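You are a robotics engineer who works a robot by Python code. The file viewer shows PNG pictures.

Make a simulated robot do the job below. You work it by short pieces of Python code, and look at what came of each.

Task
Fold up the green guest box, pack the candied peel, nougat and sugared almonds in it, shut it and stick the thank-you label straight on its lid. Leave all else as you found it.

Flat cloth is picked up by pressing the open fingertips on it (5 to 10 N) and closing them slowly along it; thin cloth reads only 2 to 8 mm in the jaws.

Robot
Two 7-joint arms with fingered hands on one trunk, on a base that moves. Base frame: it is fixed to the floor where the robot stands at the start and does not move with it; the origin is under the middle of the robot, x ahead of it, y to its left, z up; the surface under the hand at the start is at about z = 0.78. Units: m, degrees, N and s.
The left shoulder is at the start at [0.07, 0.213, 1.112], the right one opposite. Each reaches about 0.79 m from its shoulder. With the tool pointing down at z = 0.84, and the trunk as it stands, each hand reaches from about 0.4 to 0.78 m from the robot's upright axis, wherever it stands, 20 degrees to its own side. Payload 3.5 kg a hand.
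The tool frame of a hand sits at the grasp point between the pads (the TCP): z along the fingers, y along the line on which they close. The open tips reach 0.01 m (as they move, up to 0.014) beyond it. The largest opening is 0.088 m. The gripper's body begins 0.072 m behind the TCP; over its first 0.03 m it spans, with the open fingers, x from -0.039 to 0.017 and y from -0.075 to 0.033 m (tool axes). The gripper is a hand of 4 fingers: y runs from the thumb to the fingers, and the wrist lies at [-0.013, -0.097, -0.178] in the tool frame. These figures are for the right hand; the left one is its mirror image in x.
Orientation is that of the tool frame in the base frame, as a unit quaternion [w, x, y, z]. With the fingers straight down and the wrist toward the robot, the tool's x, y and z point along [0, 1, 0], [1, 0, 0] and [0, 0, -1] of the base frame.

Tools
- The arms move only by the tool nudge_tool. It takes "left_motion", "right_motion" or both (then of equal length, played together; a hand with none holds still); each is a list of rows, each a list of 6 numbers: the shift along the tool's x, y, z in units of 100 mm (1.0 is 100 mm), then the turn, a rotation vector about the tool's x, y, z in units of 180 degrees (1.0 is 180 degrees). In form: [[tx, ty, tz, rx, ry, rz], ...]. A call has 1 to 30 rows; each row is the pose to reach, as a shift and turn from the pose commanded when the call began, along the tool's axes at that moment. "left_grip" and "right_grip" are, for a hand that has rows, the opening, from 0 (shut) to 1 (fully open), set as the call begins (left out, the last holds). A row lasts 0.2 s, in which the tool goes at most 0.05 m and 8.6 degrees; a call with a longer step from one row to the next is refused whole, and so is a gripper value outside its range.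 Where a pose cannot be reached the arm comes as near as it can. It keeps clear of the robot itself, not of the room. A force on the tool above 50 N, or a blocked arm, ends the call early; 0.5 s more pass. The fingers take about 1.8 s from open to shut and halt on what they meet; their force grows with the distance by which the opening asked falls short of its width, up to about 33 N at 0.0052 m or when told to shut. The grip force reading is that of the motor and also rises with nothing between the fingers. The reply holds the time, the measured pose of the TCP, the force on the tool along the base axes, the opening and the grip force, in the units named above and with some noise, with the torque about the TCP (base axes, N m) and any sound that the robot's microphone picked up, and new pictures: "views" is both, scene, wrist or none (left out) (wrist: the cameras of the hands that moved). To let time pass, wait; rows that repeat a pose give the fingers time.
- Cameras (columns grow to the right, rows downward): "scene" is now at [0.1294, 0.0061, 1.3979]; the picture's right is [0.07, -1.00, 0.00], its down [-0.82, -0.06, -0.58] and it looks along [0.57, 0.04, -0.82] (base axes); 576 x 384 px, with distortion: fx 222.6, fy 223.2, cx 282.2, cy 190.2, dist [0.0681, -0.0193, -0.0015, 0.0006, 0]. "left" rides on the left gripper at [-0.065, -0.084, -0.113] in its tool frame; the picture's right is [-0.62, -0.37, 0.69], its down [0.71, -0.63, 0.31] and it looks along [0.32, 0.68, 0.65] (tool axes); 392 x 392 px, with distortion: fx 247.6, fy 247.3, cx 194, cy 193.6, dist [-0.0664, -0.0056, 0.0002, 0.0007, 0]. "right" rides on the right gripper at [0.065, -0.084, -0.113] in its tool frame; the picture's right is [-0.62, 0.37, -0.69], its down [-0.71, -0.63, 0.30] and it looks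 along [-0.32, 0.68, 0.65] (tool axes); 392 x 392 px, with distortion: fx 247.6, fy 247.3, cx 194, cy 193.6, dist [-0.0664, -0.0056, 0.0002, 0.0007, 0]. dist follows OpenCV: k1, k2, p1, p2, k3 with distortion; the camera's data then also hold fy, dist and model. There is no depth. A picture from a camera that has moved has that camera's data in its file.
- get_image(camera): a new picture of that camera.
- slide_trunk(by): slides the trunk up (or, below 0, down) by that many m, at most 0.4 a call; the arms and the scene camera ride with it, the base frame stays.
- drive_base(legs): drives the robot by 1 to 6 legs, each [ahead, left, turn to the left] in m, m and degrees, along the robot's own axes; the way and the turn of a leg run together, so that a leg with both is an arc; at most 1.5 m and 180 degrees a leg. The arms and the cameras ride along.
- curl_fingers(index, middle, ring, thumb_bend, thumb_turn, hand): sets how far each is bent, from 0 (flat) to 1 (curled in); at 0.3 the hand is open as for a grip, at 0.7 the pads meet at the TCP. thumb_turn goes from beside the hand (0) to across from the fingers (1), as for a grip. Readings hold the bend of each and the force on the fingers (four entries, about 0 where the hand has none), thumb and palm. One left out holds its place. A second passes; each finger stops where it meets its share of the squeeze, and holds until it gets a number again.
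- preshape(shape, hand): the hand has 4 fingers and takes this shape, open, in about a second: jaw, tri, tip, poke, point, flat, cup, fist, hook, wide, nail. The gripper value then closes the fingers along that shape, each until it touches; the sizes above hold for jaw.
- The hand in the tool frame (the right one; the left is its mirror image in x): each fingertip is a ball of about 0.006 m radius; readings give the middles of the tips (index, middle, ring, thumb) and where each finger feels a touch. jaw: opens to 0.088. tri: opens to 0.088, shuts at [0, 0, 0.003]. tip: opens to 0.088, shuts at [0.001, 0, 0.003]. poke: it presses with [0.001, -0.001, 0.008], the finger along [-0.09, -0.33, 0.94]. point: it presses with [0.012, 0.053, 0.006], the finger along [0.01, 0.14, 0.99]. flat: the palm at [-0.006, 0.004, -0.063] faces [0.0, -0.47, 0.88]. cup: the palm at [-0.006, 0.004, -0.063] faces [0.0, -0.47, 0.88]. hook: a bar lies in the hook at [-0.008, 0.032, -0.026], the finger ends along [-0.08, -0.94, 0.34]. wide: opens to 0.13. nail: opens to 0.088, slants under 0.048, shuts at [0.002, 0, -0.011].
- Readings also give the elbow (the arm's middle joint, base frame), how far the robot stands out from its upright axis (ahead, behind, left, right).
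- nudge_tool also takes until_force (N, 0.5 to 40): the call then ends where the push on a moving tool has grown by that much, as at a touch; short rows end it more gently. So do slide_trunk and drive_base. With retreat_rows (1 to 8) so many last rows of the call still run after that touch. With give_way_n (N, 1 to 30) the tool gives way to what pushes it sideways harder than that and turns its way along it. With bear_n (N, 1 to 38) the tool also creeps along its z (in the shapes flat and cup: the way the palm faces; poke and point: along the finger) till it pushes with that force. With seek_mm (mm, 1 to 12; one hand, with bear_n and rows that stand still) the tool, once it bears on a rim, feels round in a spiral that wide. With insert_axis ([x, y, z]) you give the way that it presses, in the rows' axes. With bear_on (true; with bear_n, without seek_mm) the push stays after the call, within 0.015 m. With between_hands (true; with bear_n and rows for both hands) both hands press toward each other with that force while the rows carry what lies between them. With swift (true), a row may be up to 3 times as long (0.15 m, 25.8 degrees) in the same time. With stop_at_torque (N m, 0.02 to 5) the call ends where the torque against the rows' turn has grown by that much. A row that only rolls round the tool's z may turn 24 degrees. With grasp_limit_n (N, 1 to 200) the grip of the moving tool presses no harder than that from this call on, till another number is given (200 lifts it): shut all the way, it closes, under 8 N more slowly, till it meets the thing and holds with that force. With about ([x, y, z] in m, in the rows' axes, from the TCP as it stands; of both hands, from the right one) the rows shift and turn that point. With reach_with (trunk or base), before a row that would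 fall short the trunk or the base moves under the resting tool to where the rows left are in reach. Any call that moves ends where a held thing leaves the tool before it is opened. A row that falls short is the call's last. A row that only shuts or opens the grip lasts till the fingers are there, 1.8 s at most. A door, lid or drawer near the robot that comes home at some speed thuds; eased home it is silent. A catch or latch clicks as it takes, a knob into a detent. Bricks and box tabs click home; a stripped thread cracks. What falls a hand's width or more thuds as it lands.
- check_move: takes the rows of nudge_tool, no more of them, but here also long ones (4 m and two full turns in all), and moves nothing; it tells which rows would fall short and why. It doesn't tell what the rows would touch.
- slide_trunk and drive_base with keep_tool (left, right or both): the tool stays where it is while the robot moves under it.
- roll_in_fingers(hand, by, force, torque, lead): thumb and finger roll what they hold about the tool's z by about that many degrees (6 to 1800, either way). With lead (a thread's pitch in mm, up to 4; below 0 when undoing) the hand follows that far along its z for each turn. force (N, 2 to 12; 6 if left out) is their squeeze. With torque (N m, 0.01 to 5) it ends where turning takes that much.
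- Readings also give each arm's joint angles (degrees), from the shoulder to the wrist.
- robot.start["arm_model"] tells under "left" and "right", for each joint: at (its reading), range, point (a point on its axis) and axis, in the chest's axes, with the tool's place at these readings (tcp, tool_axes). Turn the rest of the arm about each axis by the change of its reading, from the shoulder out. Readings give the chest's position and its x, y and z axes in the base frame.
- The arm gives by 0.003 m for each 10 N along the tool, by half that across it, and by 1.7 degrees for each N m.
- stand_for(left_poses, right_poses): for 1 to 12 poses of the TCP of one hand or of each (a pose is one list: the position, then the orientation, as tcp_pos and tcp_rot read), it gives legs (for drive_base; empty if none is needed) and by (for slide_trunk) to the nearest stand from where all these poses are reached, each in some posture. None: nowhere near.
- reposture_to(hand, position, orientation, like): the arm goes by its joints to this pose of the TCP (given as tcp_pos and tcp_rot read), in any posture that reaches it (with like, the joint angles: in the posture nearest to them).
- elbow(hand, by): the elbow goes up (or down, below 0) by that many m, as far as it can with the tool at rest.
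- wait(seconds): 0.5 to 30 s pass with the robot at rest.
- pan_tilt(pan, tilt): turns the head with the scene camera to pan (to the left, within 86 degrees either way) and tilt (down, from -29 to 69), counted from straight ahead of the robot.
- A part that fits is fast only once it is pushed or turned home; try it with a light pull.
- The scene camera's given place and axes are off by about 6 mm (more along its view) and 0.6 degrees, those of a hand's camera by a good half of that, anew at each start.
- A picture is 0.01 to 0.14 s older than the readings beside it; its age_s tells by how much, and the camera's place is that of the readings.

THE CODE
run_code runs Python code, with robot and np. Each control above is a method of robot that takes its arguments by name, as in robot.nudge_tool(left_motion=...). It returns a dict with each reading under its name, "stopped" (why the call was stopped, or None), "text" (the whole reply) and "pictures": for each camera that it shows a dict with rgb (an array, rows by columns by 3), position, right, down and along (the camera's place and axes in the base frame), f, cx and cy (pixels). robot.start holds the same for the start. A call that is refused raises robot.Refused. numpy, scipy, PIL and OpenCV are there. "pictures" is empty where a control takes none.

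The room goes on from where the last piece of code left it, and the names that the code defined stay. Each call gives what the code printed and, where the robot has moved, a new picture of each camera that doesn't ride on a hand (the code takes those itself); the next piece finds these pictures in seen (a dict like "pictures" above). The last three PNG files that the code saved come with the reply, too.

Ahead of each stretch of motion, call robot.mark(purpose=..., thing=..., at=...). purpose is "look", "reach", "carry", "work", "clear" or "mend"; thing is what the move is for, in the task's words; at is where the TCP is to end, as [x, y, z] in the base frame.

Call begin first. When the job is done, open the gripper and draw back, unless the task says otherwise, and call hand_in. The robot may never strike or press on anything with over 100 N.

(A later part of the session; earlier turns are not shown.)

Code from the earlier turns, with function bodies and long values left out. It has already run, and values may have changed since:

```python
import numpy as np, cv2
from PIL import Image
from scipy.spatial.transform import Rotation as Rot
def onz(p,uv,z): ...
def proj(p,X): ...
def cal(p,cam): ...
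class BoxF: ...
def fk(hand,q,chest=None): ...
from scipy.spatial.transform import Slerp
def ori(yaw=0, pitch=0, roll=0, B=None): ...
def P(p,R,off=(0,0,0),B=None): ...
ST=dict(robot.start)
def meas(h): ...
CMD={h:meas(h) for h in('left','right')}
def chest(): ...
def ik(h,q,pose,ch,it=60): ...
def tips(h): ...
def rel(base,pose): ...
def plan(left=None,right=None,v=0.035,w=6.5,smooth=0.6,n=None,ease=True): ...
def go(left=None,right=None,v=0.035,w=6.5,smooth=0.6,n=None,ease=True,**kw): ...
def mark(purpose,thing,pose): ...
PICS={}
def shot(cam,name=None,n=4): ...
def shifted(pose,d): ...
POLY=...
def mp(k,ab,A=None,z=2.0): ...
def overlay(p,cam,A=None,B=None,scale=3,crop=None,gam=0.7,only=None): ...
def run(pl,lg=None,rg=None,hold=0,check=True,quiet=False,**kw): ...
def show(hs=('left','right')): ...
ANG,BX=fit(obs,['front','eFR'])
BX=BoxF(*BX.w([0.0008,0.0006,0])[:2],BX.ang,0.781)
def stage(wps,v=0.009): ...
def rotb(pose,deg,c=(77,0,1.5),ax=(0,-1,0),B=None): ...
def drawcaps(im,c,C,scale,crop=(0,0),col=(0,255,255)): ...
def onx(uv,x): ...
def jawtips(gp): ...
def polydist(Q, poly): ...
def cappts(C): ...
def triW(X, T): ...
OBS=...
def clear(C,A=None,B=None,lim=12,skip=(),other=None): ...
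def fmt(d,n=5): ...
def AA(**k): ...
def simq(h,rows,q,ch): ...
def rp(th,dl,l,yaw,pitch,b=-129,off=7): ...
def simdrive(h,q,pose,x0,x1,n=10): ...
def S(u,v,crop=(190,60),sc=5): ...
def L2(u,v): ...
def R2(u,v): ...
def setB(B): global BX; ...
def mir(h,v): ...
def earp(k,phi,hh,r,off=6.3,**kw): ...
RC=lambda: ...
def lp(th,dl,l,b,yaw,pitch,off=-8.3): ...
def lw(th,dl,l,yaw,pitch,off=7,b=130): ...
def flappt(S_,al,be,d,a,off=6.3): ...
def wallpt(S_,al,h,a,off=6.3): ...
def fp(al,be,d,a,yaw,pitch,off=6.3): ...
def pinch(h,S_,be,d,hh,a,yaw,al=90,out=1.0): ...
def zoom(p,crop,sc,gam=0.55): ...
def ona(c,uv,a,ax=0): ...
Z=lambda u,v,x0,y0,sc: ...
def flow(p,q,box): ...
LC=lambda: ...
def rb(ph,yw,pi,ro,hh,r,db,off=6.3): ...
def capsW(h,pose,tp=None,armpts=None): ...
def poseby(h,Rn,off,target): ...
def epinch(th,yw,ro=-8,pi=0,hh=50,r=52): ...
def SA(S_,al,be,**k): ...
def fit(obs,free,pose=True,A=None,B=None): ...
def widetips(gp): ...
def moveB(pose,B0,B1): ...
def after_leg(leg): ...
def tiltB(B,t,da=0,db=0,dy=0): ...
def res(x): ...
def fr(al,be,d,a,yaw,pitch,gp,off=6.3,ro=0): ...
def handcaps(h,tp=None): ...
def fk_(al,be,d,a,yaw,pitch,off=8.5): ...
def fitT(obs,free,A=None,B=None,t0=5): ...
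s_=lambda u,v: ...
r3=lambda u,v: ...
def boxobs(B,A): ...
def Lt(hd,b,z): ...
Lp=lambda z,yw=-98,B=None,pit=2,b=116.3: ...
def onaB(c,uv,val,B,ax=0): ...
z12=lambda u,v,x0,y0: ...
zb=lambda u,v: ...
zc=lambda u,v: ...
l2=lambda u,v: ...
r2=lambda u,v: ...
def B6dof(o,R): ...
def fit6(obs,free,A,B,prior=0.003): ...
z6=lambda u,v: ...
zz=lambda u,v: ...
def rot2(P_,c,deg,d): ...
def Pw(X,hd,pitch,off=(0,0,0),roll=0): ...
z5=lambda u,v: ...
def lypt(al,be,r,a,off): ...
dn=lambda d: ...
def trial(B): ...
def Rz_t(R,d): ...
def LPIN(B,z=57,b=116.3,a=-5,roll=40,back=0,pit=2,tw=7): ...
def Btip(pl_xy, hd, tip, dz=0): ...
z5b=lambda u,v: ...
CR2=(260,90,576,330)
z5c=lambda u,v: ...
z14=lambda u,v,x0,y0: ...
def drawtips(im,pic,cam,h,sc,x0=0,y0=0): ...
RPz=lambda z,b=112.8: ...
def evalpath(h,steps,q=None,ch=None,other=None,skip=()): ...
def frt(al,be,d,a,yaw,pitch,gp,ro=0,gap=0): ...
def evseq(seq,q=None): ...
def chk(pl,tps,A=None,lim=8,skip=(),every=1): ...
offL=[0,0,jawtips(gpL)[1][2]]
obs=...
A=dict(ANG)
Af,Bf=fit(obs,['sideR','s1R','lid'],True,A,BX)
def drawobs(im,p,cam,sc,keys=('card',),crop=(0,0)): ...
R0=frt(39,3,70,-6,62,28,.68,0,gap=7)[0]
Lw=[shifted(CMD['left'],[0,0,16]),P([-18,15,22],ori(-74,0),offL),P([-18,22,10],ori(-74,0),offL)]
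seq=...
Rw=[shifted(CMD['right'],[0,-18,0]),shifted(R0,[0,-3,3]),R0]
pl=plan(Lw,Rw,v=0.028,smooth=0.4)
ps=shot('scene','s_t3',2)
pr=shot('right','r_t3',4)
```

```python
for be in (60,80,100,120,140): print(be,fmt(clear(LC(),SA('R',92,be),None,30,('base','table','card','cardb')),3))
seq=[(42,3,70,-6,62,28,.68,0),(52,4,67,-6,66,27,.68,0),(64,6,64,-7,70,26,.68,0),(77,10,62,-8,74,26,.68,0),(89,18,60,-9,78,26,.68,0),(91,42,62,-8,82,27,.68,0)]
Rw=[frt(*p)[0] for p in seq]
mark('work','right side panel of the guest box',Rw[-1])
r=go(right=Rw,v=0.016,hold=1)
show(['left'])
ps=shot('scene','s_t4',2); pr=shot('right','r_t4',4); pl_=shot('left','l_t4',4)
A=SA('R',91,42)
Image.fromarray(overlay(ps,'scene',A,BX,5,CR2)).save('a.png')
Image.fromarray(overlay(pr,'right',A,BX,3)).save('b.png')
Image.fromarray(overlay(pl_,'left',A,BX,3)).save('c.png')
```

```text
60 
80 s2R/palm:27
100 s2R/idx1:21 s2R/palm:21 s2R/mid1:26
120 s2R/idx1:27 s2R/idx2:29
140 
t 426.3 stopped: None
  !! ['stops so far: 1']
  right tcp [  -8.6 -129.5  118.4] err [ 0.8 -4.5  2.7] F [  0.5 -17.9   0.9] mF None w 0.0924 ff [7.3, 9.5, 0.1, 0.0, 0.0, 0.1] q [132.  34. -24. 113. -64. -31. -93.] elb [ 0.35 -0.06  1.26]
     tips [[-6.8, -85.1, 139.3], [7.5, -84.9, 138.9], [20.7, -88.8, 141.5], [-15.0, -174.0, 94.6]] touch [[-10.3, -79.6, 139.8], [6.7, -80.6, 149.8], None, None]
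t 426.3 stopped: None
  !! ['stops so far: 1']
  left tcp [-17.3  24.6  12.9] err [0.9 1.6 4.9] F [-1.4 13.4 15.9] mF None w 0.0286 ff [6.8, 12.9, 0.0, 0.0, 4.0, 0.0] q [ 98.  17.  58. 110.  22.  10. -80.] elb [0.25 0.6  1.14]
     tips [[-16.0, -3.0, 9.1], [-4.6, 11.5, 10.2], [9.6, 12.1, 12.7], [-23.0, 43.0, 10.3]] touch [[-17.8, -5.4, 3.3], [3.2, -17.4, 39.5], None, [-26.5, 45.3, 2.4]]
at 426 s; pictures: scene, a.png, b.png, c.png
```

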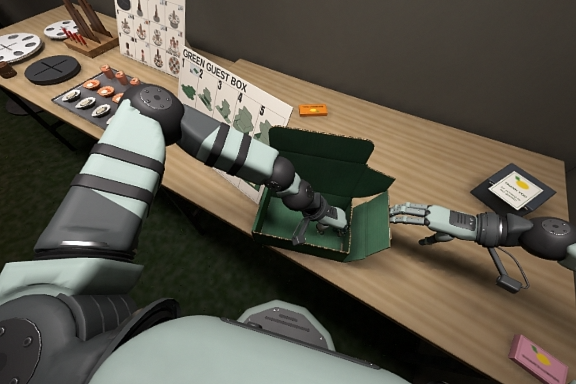

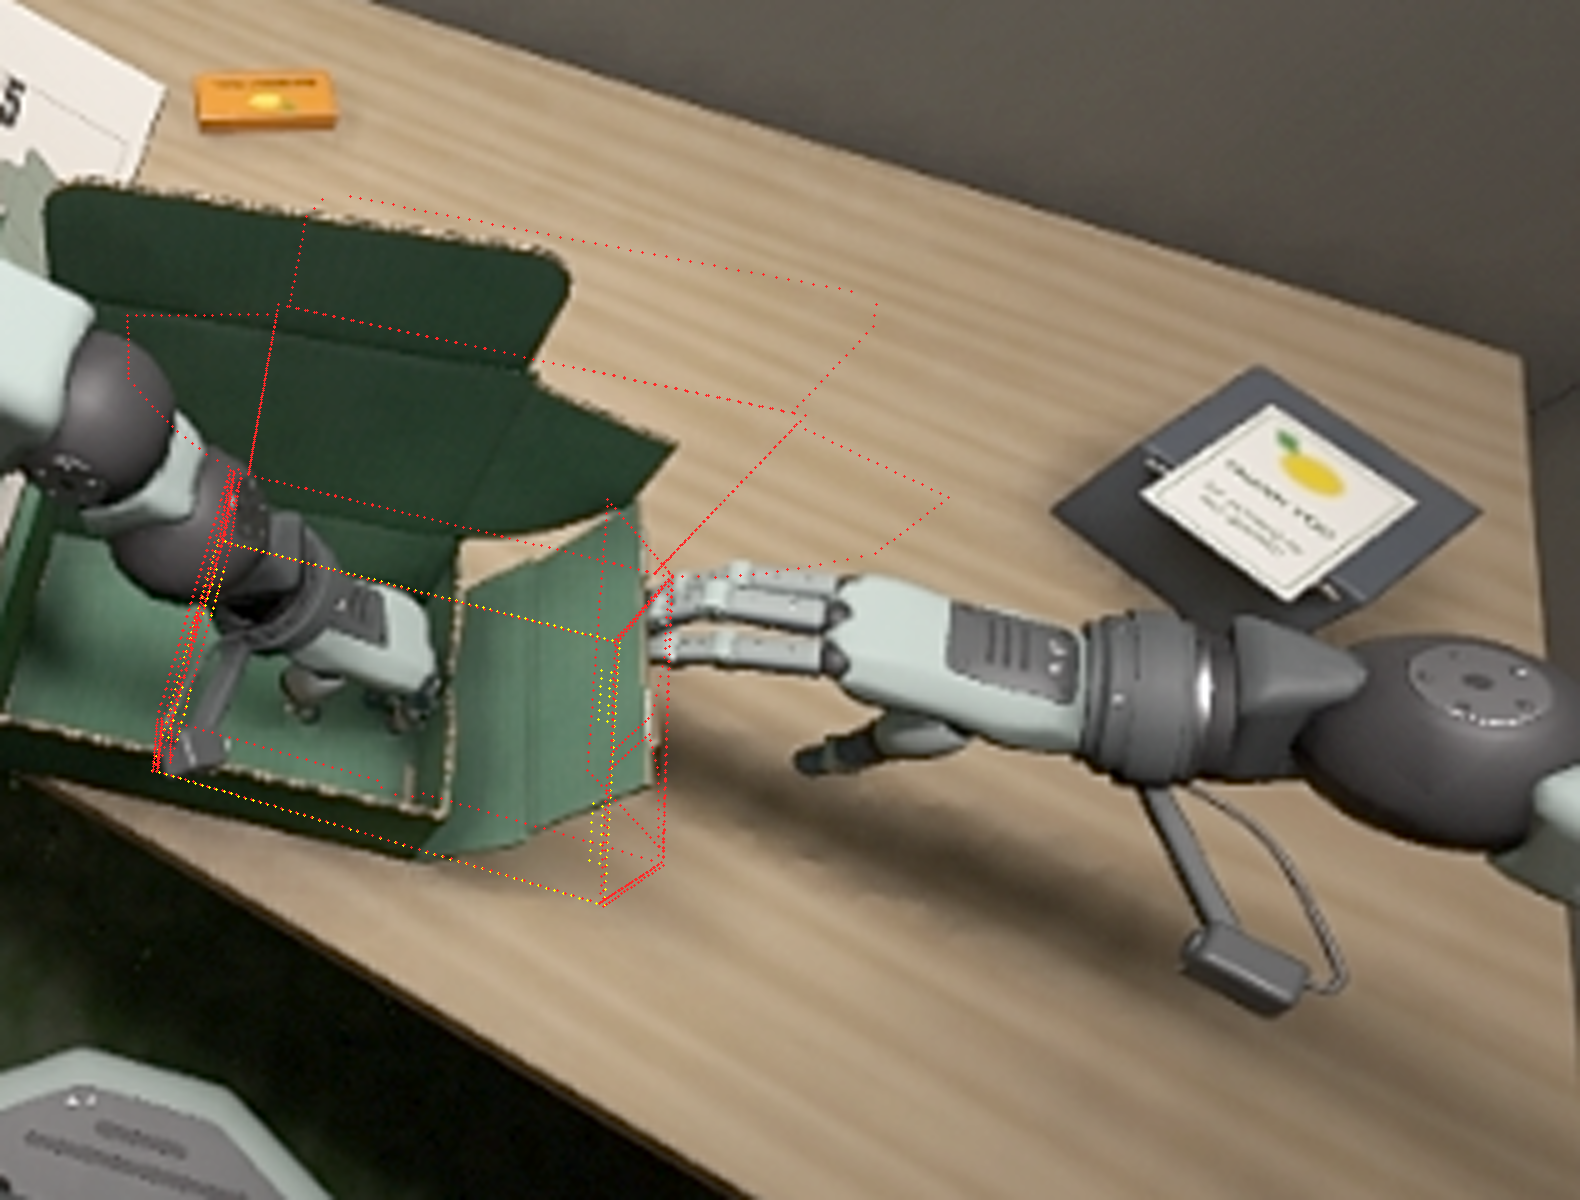

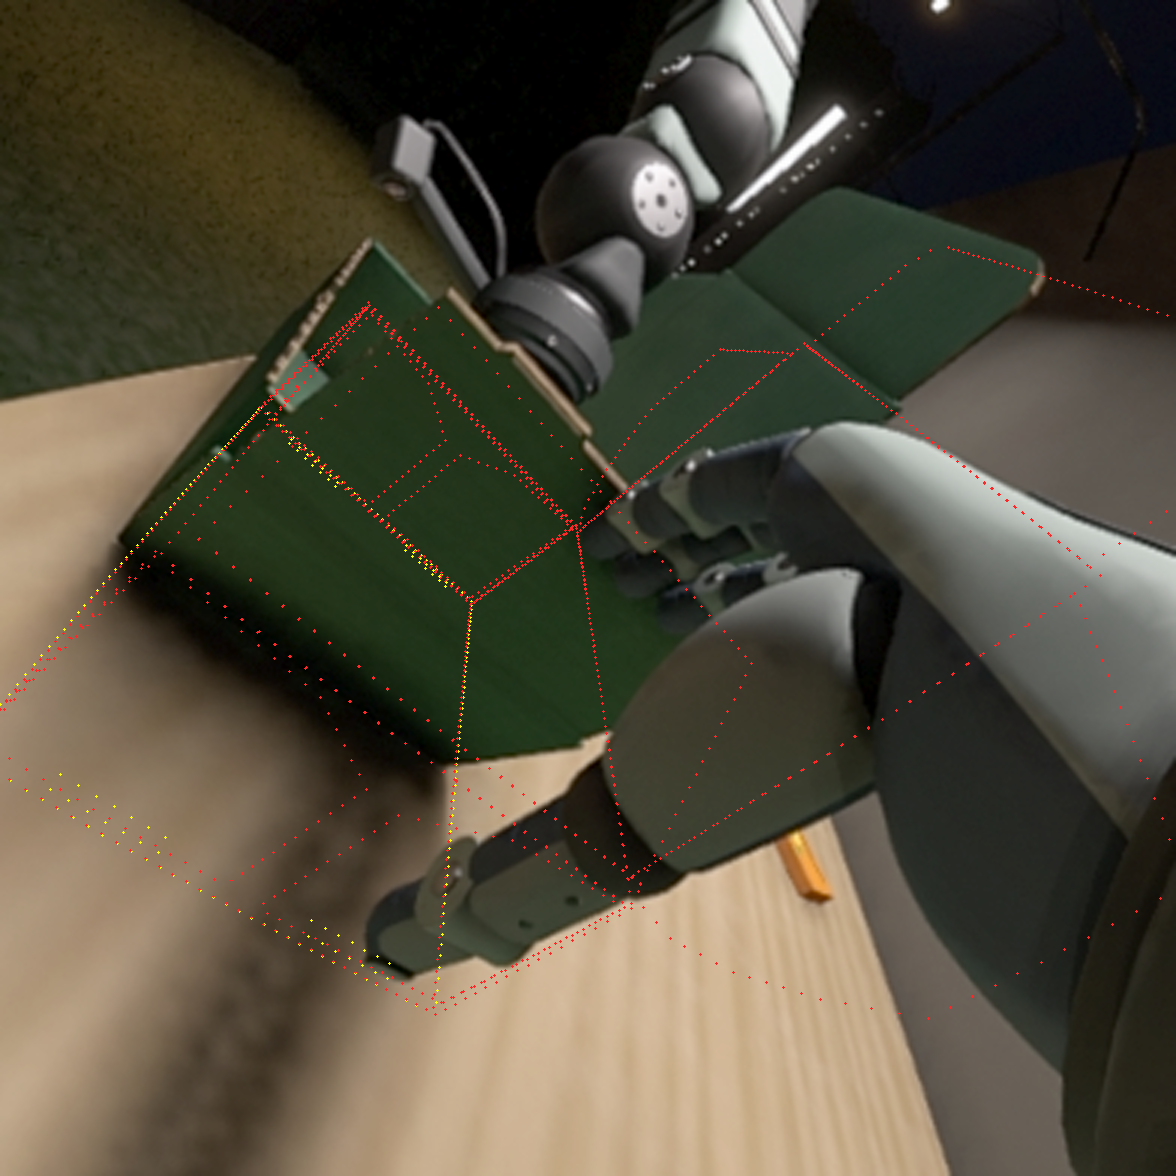

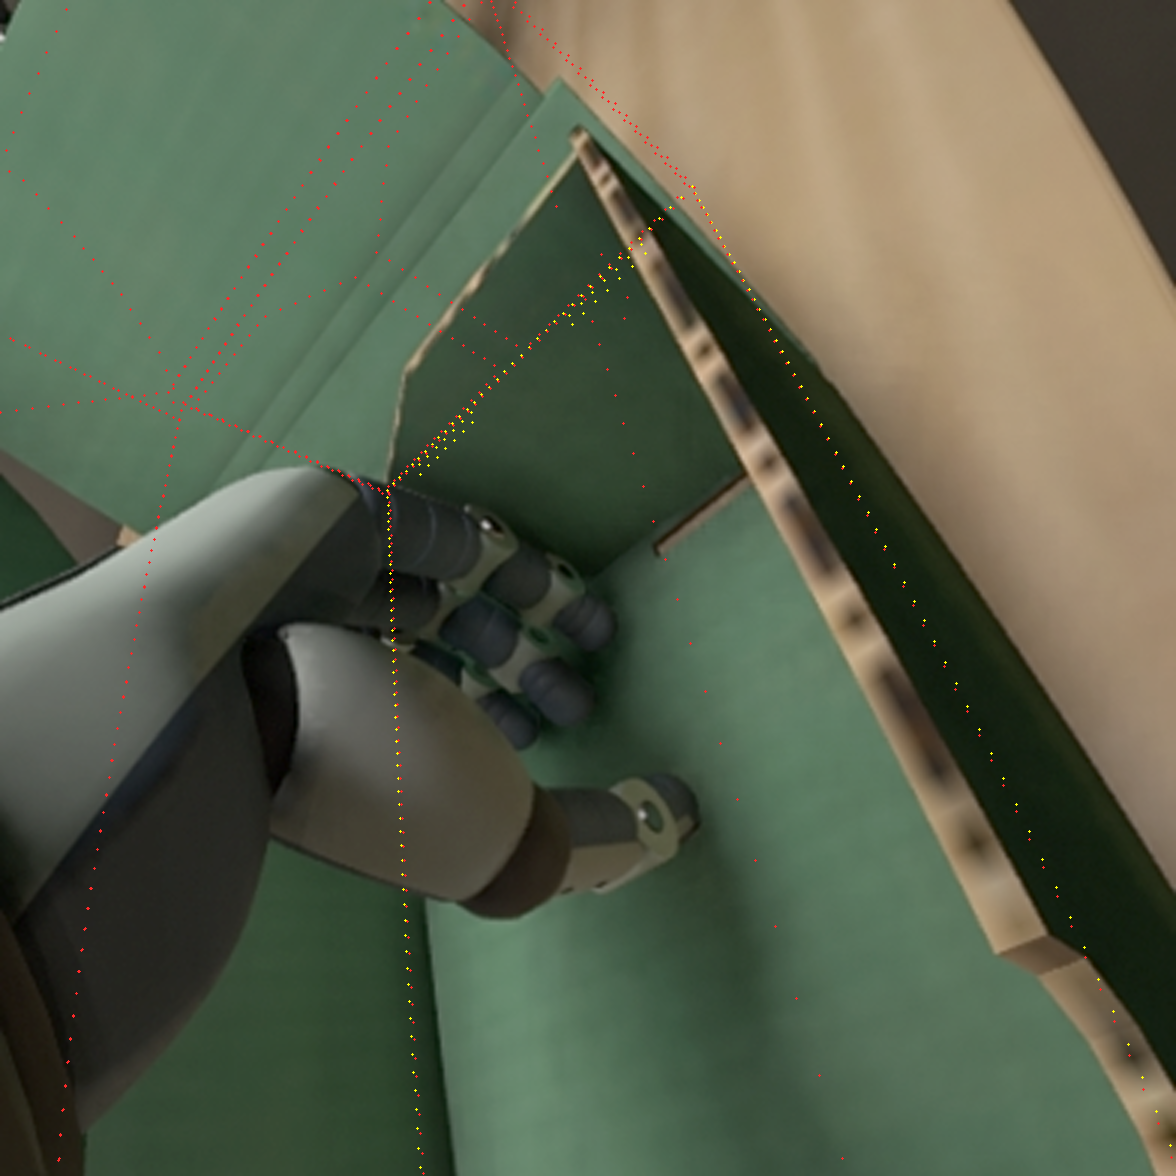

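```python
ps=shot('scene','s_t4',8); pr=PICS['r_t4']; pl_=PICS['l_t4']
CR3=(160,30,420,290)
Image.fromarray(zoom(ps,CR3,5,0.7)).save('a.png')
Image.fromarray(zoom(PICS['s_t3'],CR3,5,0.7)).save('b.png')
print([k for k in PICS][:60])
Image.fromarray(zoom(PICS['s_t0'],CR3,5,0.7)).save('c.png')
```

```text
['S0', 'S1', 'S2', 'L0', 'R0', 'R1', 'S3', 'L1', 'R2', 'L2', 'S4', 'R3', 'R4', 'R5', 'R6', 'R7', 'R8', 'R9', 'R10', 'R11', 'S5', 'R12', 'S6', 'R13', 'S7', 'R14', 'S8', 'R15', 'R16', 'S9', 'R17', 'R18', 'S10', 'R19', 'L3', 'S11', 'R20', 'R21', 'R22', 'R23', 'R24', 'S12', 'R25', 'R26', 'R27', 'R28', 'R29', 'S13', 'R30', 'R31', 'R32', 'S14', 'R33', 'S15', 'R34', 'S16', 'R35', 'S17', 's40', 'l40']
at 426 s; pictures: a.png, b.png, c.png
```

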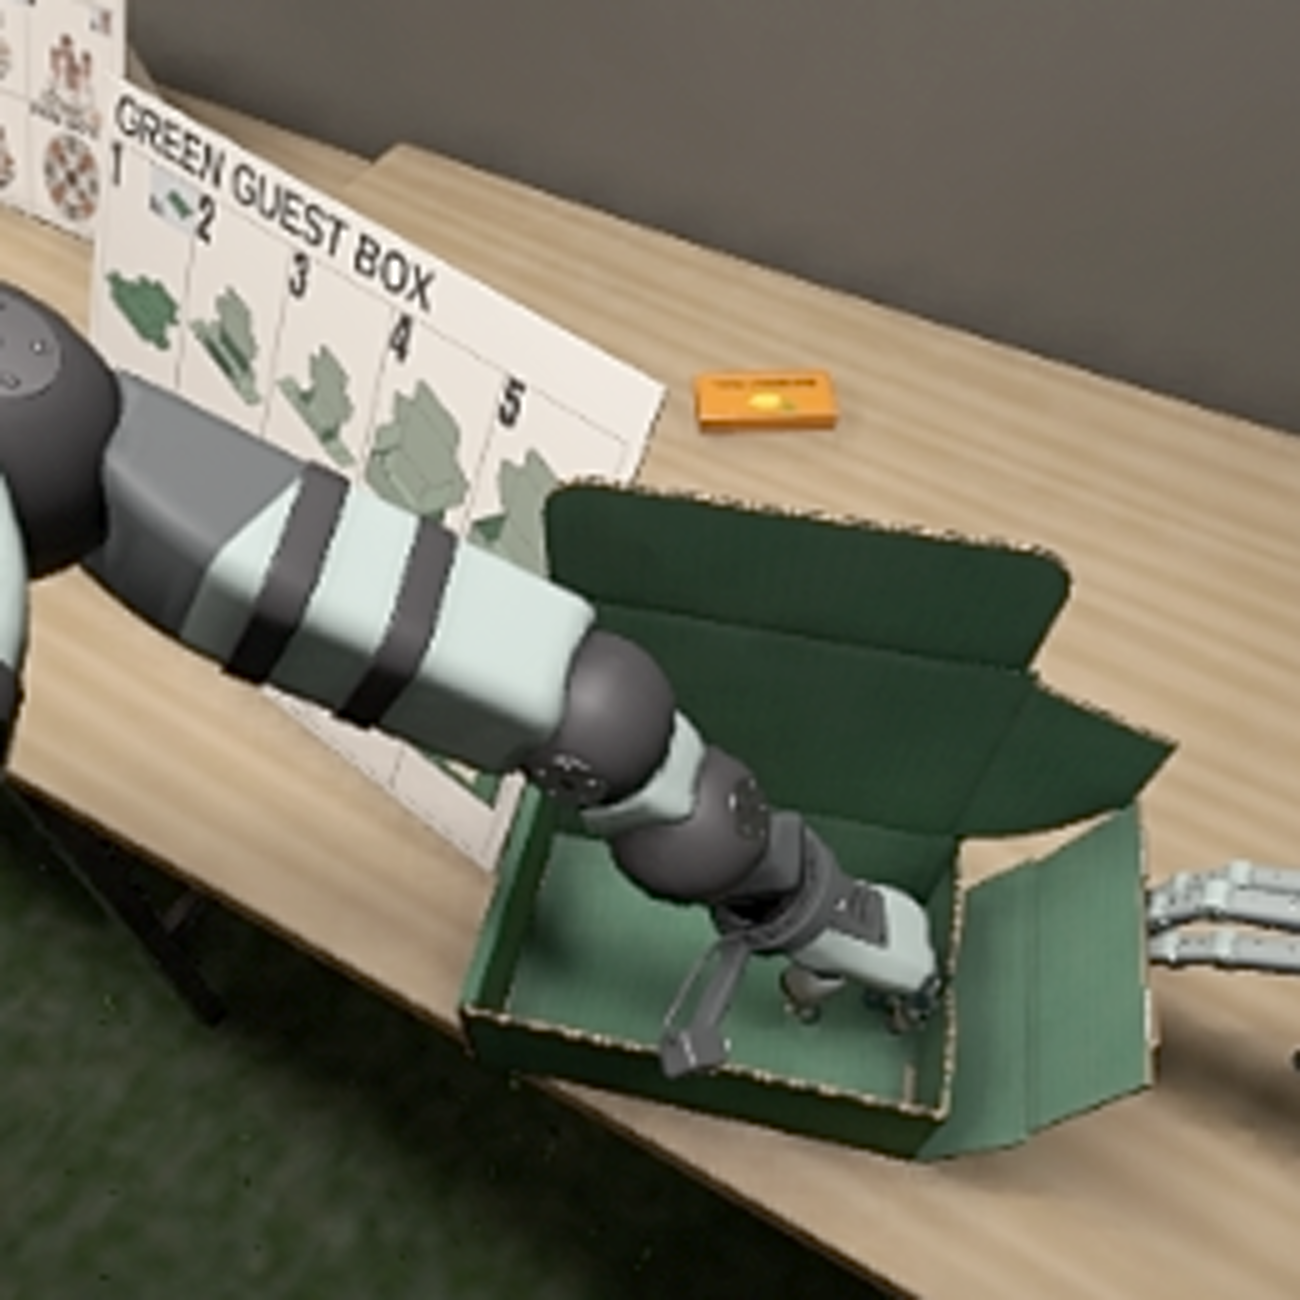

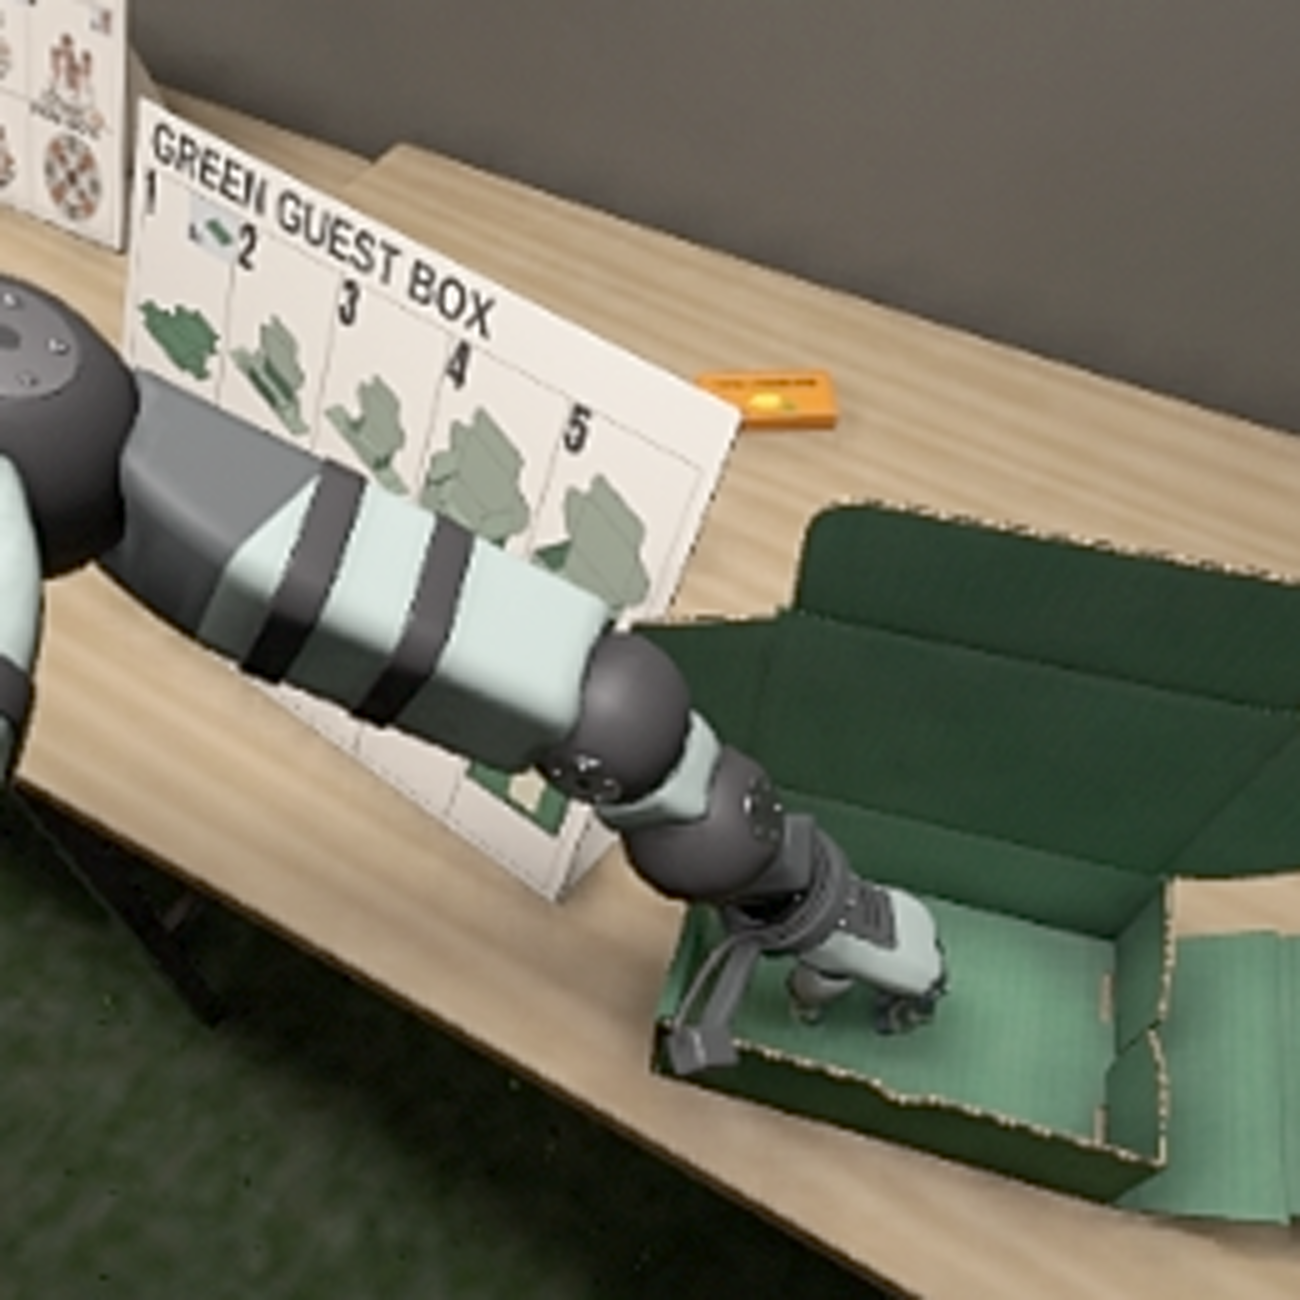

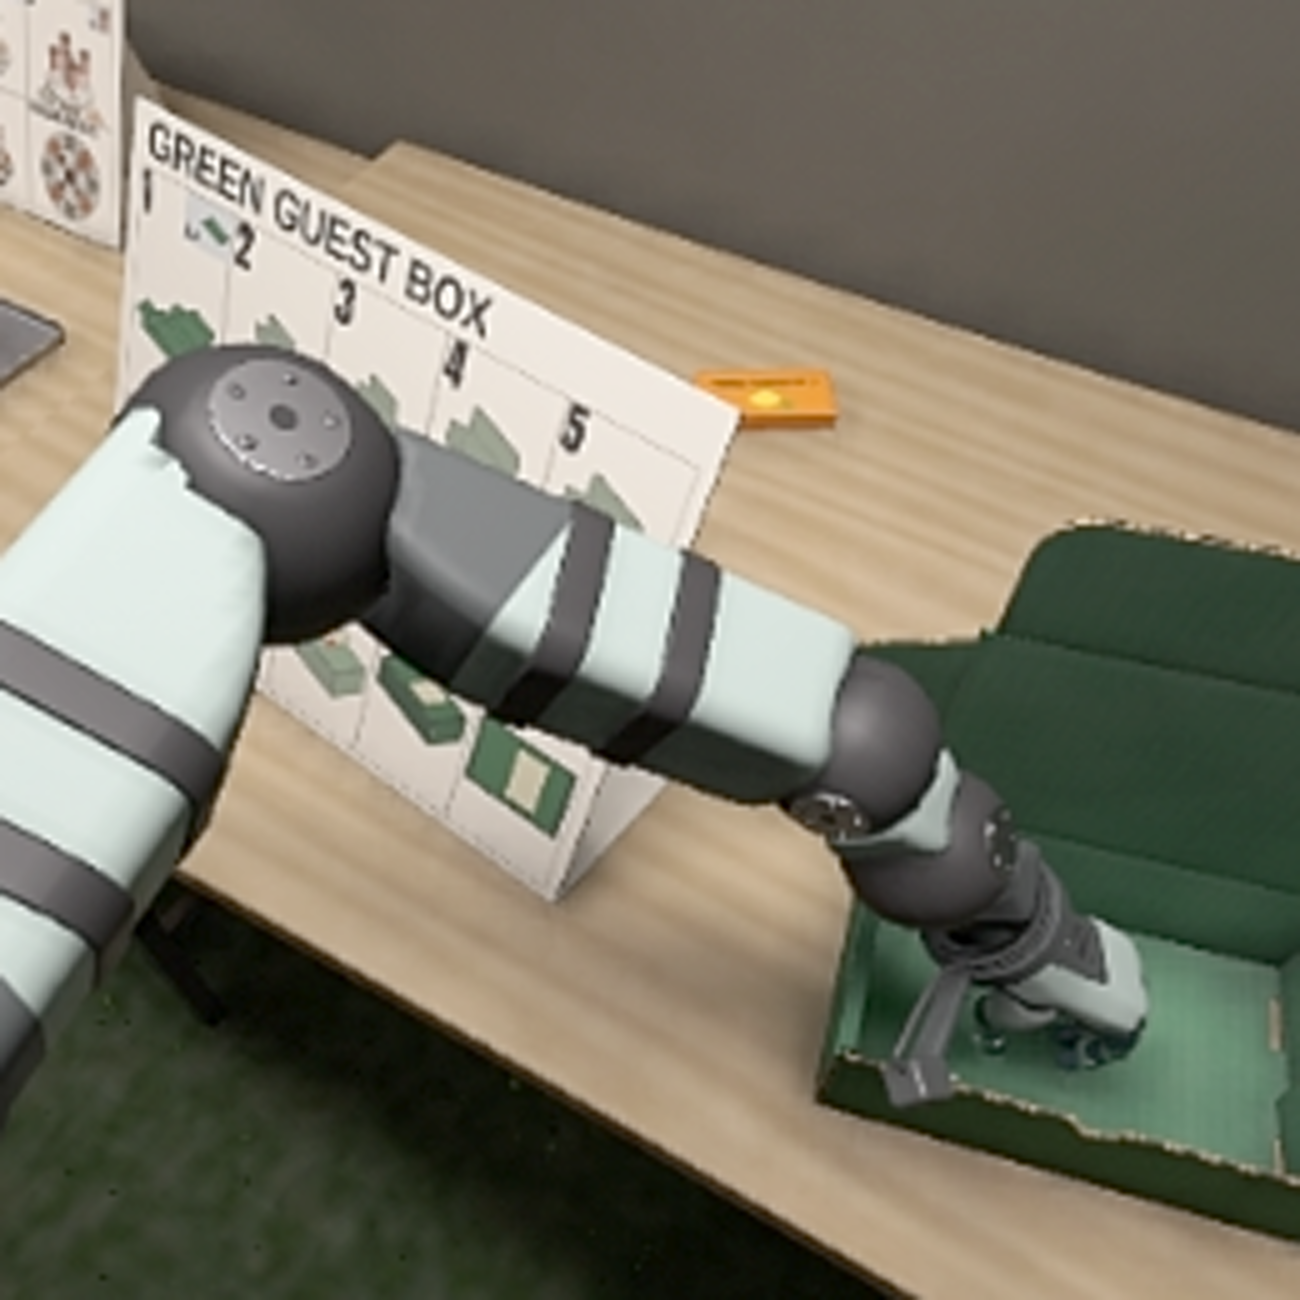

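```python
z3=lambda u,v:((u+.5)/5-.5+160,(v+.5)/5-.5+30)
c0=cal(PICS['s_t3'],'scene'); c1=cal(PICS['s_t4'],'scene')
for nm,u0,u1,z in [('BR',(555,901),(489,872),0.781),('TR',(741,414),(665,387),1.05),('TL',(140,97),(105,72),1.05),('G',(152,150),(116,121),1.03),('X',(493,335),(432,309),1.02)]:
    a_=onz(c0,z3(*u0),z); b_=onz(c1,z3(*u1),z); print(nm,np.round(a_,3),np.round(b_,3),np.round((b_-a_)*1000))
ps=PICS['s_t4']
obs=[(ps,'scene','base',(-77,120,0),z3(470,1053)),(ps,'scene','front',(-155,-117.5,0),z3(946,1117)),(ps,'scene','front',(-155,117.5,0),z3(468,1008)),(ps,'scene','base',(-77,-120,0),z3(915,1160)),
(ps,'scene','s2R',(-70.5,-281),z3(1152,1083)),(ps,'scene','s2R',(70.5,-281),z3(1137,798)),(ps,'scene','sideR',(-77.5,-198),z3(1026,1143)),
(ps,'scene','wingR',(274,-179),z3(1178,745)),(ps,'scene','lid',(305,-109),z3(1036,672)),(ps,'scene','back',(156,-117.5),z3(960,837)),
(pr,'right','base',(-77.5,-121,0),r3(120,541)),(pr,'right','base',(77.5,-121,0),r3(440,766)),(pr,'right','sideR',(77.5,-198,0),r3(582,745)),(pr,'right','sideL',(-77.5,198,0),r3(374,239)),(pr,'right','lid',(305,-109),r3(900,411)),(pr,'right','s2R',(-70.5,-281,1),r3(450,289))]
A=dict(ANG); A['sideR']=65
Af,Bf=fit(obs,['sideR','s1R','lid','wingR'],True,A,BoxF(0.37,0.37,15))
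print(Bf.o,Bf.ang)
print('box corners',Bf.w(np.array([[-77,120,0],[77,120,0],[-77,-120,0]])/1000).round(3))
print('flap corner',mp('s2R',[(70.5,-281),(71.5,-256),(72.5,-230)],Af).round(1),'wing edge',mp('wingR',POLY['wingR'],Af).round(1))
Image.fromarray(overlay(ps,'scene',Af,Bf,5,CR3)).save('a.png')
Image.fromarray(overlay(pl_,'left',Af,Bf,3)).save('b.png')
```

```text
BR [[0.361 0.472 0.781]] [[0.358 0.518 0.781]] [[-3. 45.  0.]]
TR [[0.499 0.445 1.05 ]] [[0.499 0.483 1.05 ]] [[-0. 38.  0.]]
TL [[0.563 0.855 1.05 ]] [[0.573 0.89  1.05 ]] [[10. 35.  0.]]
G [[0.551 0.846 1.03 ]] [[0.563 0.883 1.03 ]] [[13. 38.  0.]]
X [[0.524 0.598 1.02 ]] [[0.526 0.637 1.02 ]] [[ 2. 39.  0.]]
fit {'sideR': 63.8, 's1R': 5.5, 'lid': 3.1, 'wingR': 2.4} dpose [-5.3 -2.2  1.9] res [1.3 0.7 0.9 0.9 1.3 0.4 1.5 0.2 0.4 0.8 2.  1.  0.6 0.7 0.4 0.8]
[0.36547352 0.3665578  0.78      ] 16.918067157602994
box corners [[0.257 0.459 0.78 ]
 [0.404 0.504 0.78 ]
 [0.327 0.229 0.78 ]]
flap corner [[  70.5 -180.8  150.2]
 [  71.5 -172.8  126.5]
 [  72.5 -164.5  101.9]] wing edge [[  76.4 -109.    82.5]
 [  75.8 -121.    84.4]
 [  74.9 -134.    91.4]
 [  73.3 -150.9  107.3]
 [  71.6 -165.9  126.3]
 [  70.  -178.9  146.2]
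 [  67.2 -178.9  198.1]
 [  68.8 -109.   222.3]]
at 426 s; pictures: a.png, b.png
```

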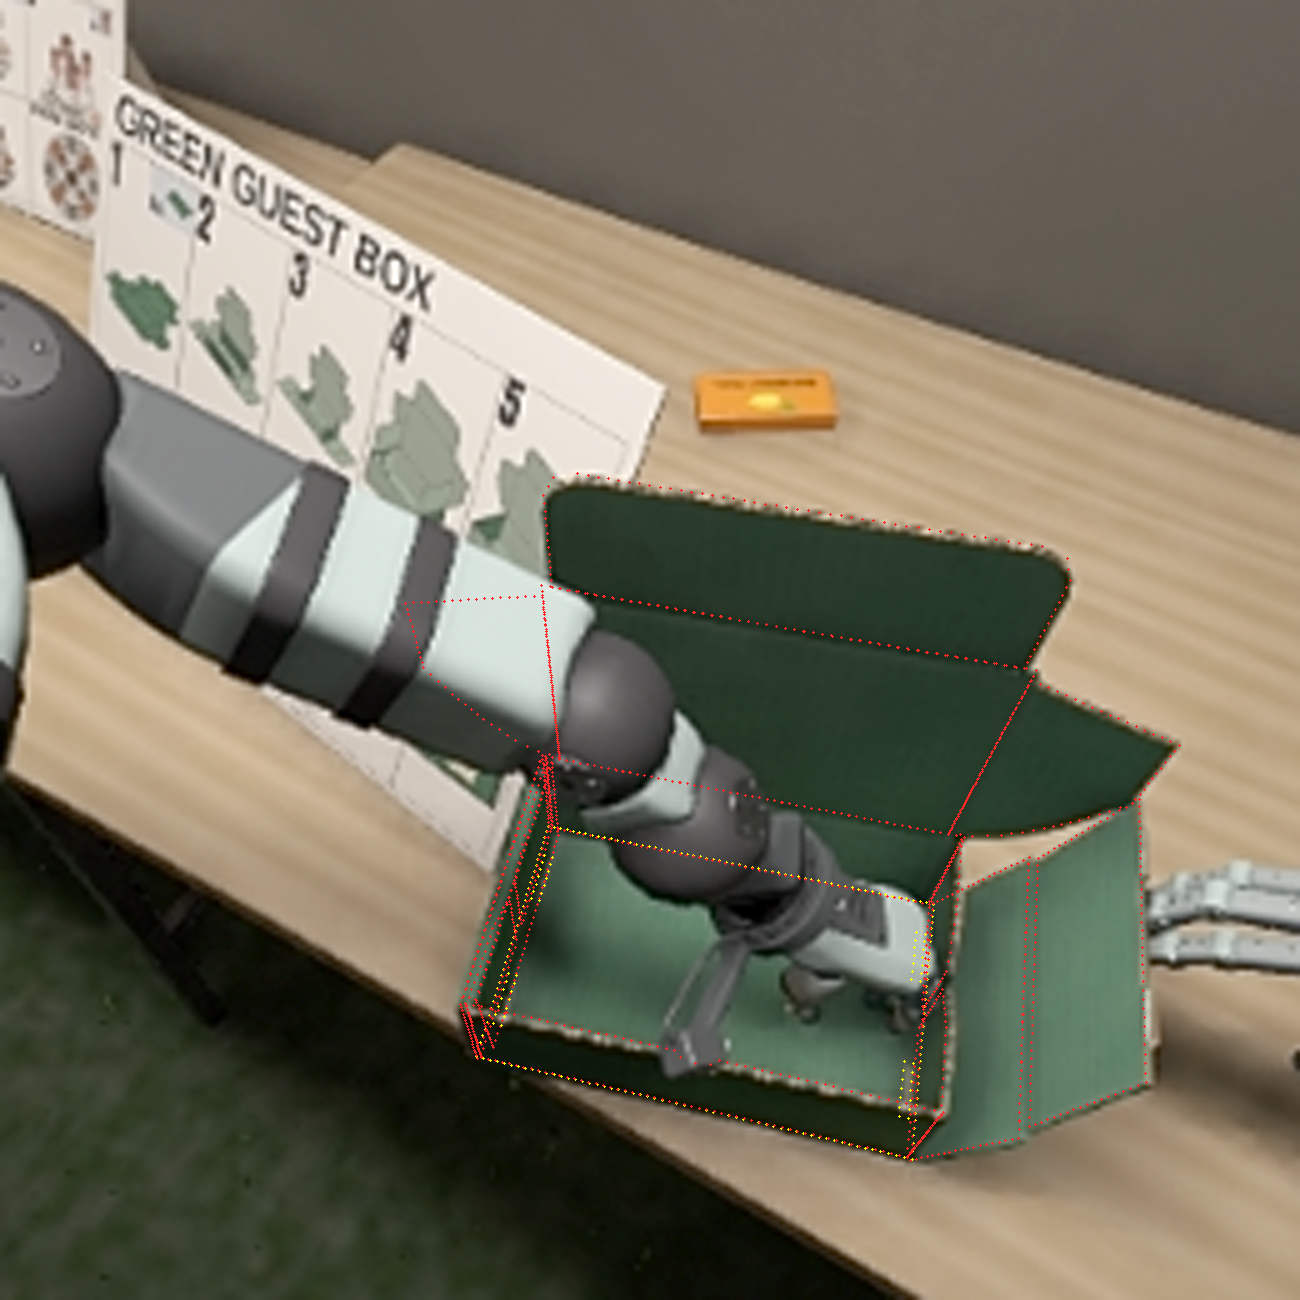

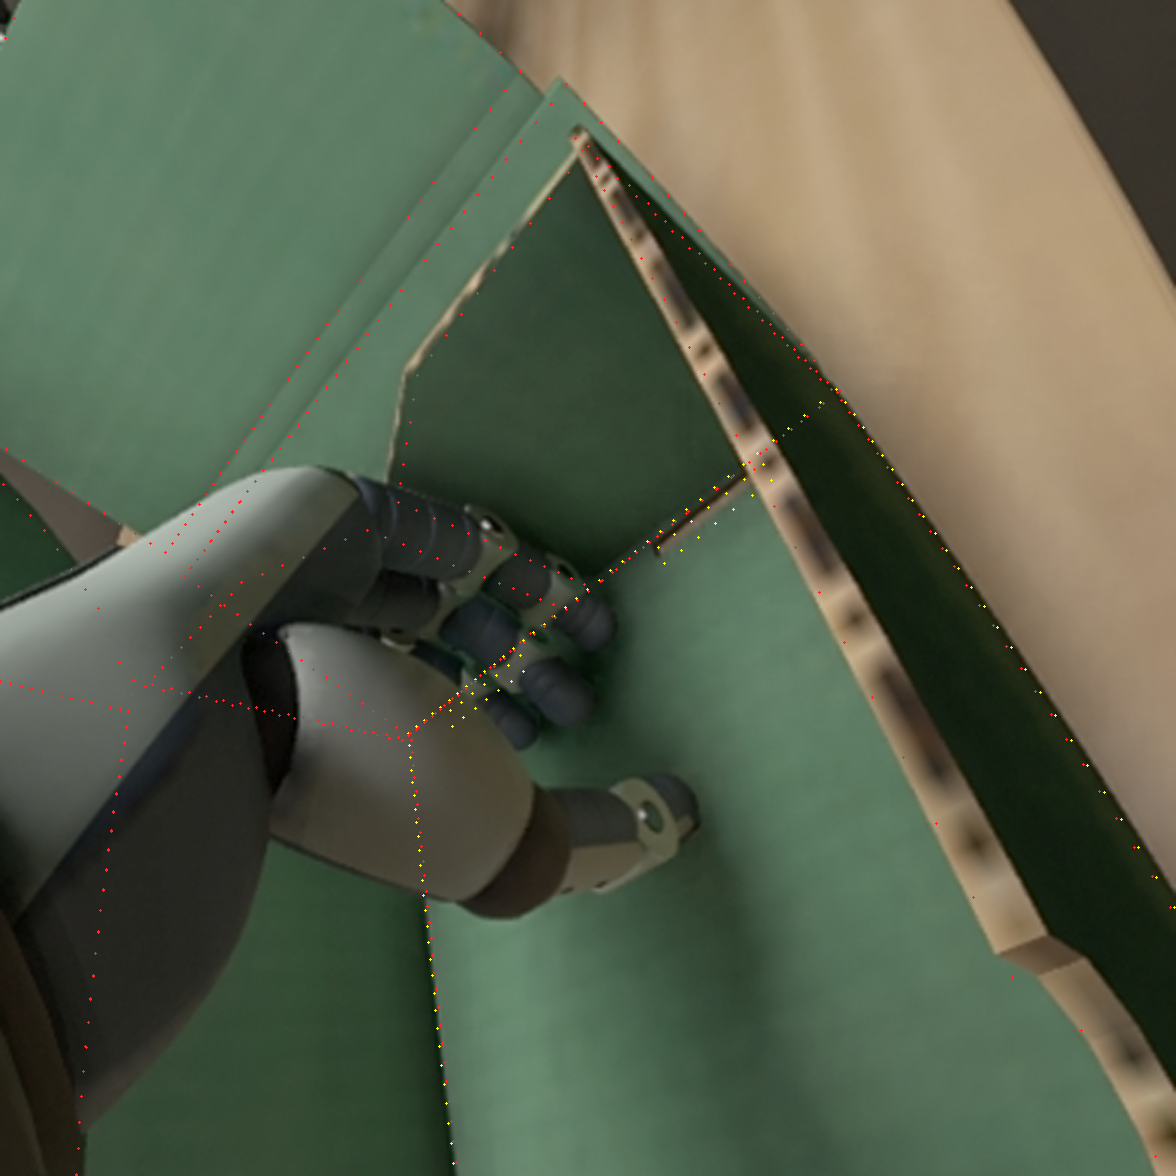

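```python
setB(BoxF(Bf.o[0],Bf.o[1],Bf.ang)); ANG.update(Af)
CARD0={k:list(OBS[k]) for k in('card','cardb')}
OBS['card']=[(0.358,0.516,0.781),(0.499,0.483,1.05),(0.573,0.89,1.05),(0.432,0.925,0.781)]
OBS['cardb']=[(0.541,0.478,0.781),(0.499,0.483,1.05),(0.573,0.89,1.05),(0.615,0.885,0.781)]
def relang(h):
    Rm=ori(0,0).T@meas(h)[1]
    return None
print('left',(BX.b(tips('left'))*1000).round(1),'cmd',BX.b(CMD['left'][0])*1000); print('right',(BX.b(tips('right'))*1000).round(1))
def trans(p,d): return (p[0]+np.array([d[0],d[1],0]),p[1])
D=lambda s: np.array([np.interp(s,[0,.25,1],[0,0.003,0.052]),np.interp(s,[0,.25,1],[0,-0.037,-0.146])])
rs=[(0.0,(61,5,64,4,76,27,.68,0),1),(0.2,(56,5,65,4,70,25,.68,2),0),(0.5,(49,4,67,4,56,21,.68,5),0),(0.8,(43,4,69,4,42,17,.68,8),1),(1.0,(39,4,70,4,34,15,.68,9),5)]
Rw=[trans(frt(*p,gap=gp_)[0],D(s)) for s,p,gp_ in rs]
L0=shifted(CMD['left'],[0,0,2.5])
S_=np.r_[0,0.02,np.linspace(0.07,0.95,12),1.0]
sl=Slerp([x[0] for x in rs],Rot.from_matrix([p[1] for p in Rw]))
plR=[(np.array([np.interp(s,[x[0] for x in rs],[p[0][i] for p in Rw]) for i in range(3)]),sl(s).as_matrix()) for s in S_]
plL=[trans(L0,D(s)) for s in S_]
pl={'left':plL,'right':plR}
print(np.round(rel(CMD['right'],plR[0]),3),np.round(rel(CMD['left'],plL[0]),3))
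q=np.array(ST['right_joint angles']); ql=np.array(ST['left_joint angles'])
for s,p,pL in zip(S_,plR,plL):
    q,e=ik('right',q,p,chest()); pts=fk('right',q,chest())[2]; ql,el=ik('left',ql,pL,chest())
    Bs=BoxF(*(BX.o[:2]+D(s)),BX.ang); al=np.interp(s,[x[0] for x in rs],[x[1][0] for x in rs])
    print('%.2f e%.4f ymin %.3f'%(s,e,pts[3:6,1].min()),q.round(),ql[1].round(),fmt(clear(capsW('right',p,widetips(.68),pts),SA('R',al,4),Bs,8),3),boxobs(Bs,SA('R',al,4)))
```

```text
left [[  -8.9 -103.6    9.1]
 [   3.4  -89.8   10.2]
 [  17.6  -90.1   12.7]
 [ -13.1  -57.3   10.3]] cmd [ -9.45358747 -77.49565142   7.97200436]
right [[  -4.7 -186.1  139.3]
 [   9.6 -186.7  138.9]
 [  22.5 -191.5  141.5]
 [ -18.4 -274.3   94.6]]
[-0.104 -0.144 -0.008 -0.    -0.006  0.012] [-0.    -0.    -0.025  0.     0.     0.   ]
0.00 e0.0000 ymin -0.088 [130.  36. -23. 110. -64. -31. -92.] 16.0 s2R/idx2:-0 s2R/idx3:0 s2R/mid3:3 {('wingL', 'card'): 0.0, ('s1L', 'card'): 3.5, ('sideL', 'card'): 4.8, ('back', 'card'): 5.6, ('eBL', 'card'): 6.8, ('s2L', 'card'): 10.1, ('lid', 'card'): 11.6, ('base', 'card'): 24.1}
0.02 e0.0000 ymin -0.091 [130.  36. -24. 110. -64. -31. -92.] 15.0 s2R/idx2:-0 s2R/idx3:0 s2R/mid3:3 {('wingL', 'card'): 0.1, ('s1L', 'card'): 6.4, ('sideL', 'card'): 6.9, ('back', 'card'): 8.3, ('eBL', 'card'): 9.7, ('s2L', 'card'): 13.0, ('lid', 'card'): 14.5, ('base', 'card'): 27.0}
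0.07 e0.0002 ymin -0.100 [131.  37. -25. 110. -64. -31. -92.] 14.0 s2R/idx2:-1 s2R/idx3:0 s2R/mid2:3 {('wingL', 'card'): 2.9, ('sideL', 'card'): 13.6, ('s1L', 'card'): 13.8, ('back', 'card'): 15.4, ('eBL', 'card'): 16.5, ('s2L', 'card'): 20.4, ('lid', 'card'): 21.8, ('base', 'card'): 33.6}
0.15 e0.0000 ymin -0.114 [132.  38. -28. 110. -64. -31. -91.] 12.0 s2R/idx2:-1 s2R/idx3:-0 s2R/mid2:3 {('wingL', 'card'): 8.8, ('sideL', 'card'): 25.1, ('s1L', 'card'): 25.5, ('back', 'card'): 27.0, ('eBL', 'card'): 28.0, ('s2L', 'card'): 32.1, ('lid', 'card'): 33.1, ('base', 'card'): 44.5}
0.23 e0.0000 ymin -0.127 [133.  39. -31. 110. -64. -31. -90.] 10.0 s2R/idx2:-1 s2R/idx3:-0 s2R/mid2:4 {('wingL', 'card'): 15.0, ('sideL', 'card'): 36.8, ('s1L', 'card'): 37.3, ('back', 'card'): 38.7, ('eBL', 'card'): 39.6, ('s2L', 'card'): 43.8, ('lid', 'card'): 44.6}
0.31 e0.0000 ymin -0.139 [135.  41. -33. 110. -63. -30. -89.] 7.0 s2R/idx2:-1 s2R/idx3:-0 s2R/mid2:5 {('wingL', 'card'): 19.3}
0.39 e0.0000 ymin -0.151 [136.  42. -36. 110. -63. -29. -88.] 5.0 s2R/idx2:-1 s2R/idx3:0 s2R/mid2:6 {('wingL', 'card'): 23.3}
0.47 e0.0000 ymin -0.162 [137.  43. -38. 110. -63. -28. -86.] 3.0 s2R/idx2:-0 s2R/idx3:1 s2R/mid2:8 {('wingL', 'card'): 27.7}
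0.55 e0.0000 ymin -0.172 [138.  44. -40. 109. -62. -27. -84.] 1.0 s2R/idx2:-0 s2R/idx3:1 {('wingL', 'card'): 32.3}
0.63 e0.0000 ymin -0.181 [139.  45. -42. 108. -62. -26. -82.] -2.0 s2R/idx2:-0 s2R/idx3:1 {('wingL', 'card'): 38.1}
0.71 e0.0000 ymin -0.189 [140.  46. -44. 108. -61. -25. -80.] -4.0 s2R/idx2:0 s2R/idx3:1 {}
0.79 e0.0000 ymin -0.198 [141.  46. -45. 107. -61. -24. -78.] -6.0 s2R/idx2:1 s2R/idx3:2 {}
0.87 e0.0000 ymin -0.207 [141.  48. -46. 105. -60. -24. -76.] -8.0 s2R/idx2:2 s2R/idx3:3 {}
0.95 e0.0000 ymin -0.215 [142.  49. -47. 103. -60. -23. -74.] -11.0 s2R/idx2:4 s2R/idx3:5 {}
1.00 e0.0001 ymin -0.221 [142.  50. -48. 102. -59. -23. -73.] -12.0 s2R/idx2:5 s2R/idx3:6 {}
at 426 s; pictures: none, as the robot has not moved
```

```python
mark('mend','green guest box',plL[-1])
r=run(pl,hold=1)
ps=shot('scene','s_t5',4); pr=shot('right','r_t5',4)
Bs=BoxF(*(BX.o[:2]+D(1)),BX.ang); A=SA('R',39,4)
Image.fromarray(overlay(ps,'scene',A,Bs,5,CR2)).save('a.png')
Image.fromarray(overlay(pr,'right',A,Bs,3)).save('b.png')
```

```text
t 430.0 stopped: None
  !! ['stops so far: 1']
  left tcp [  -0.3 -230.7   12.8] err [1.9 1.6 2.3] F [-1.1  2.6  8.7] mF None w 0.0263 ff [2.5, 6.6, 0.0, 0.1, 1.1, 0.0] q [ 93. -12.  63.  80.  28.   3. -72.] elb [0.29 0.46 1.13]
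     tips [[-1.4, -249.2, 9.6], [12.2, -247.4, 9.0], [25.6, -245.0, 12.4], [-4.2, -213.5, 11.3]] touch [[-4.1, -250.9, 3.4], [10.0, -247.0, 3.0], None, [-7.7, -210.6, 2.8]]
  right tcp [ -28.4 -434.3   79.2] err [-0.9  1.6  2.7] F [-0.8  0.4  0.5] mF None w 0.0821 ff [0.1, 0.1, 0.0, 0.1, 0.0, 0.0] q [141.  50. -48. 103. -60. -22. -74.] elb [ 0.3  -0.14  1.25]
     tips [[9.3, -404.9, 89.9], [18.6, -416.3, 87.2], [25.5, -427.5, 88.8], [-68.7, -459.1, 65.7]] touch None
at 431 s; pictures: scene, a.png, b.png
```

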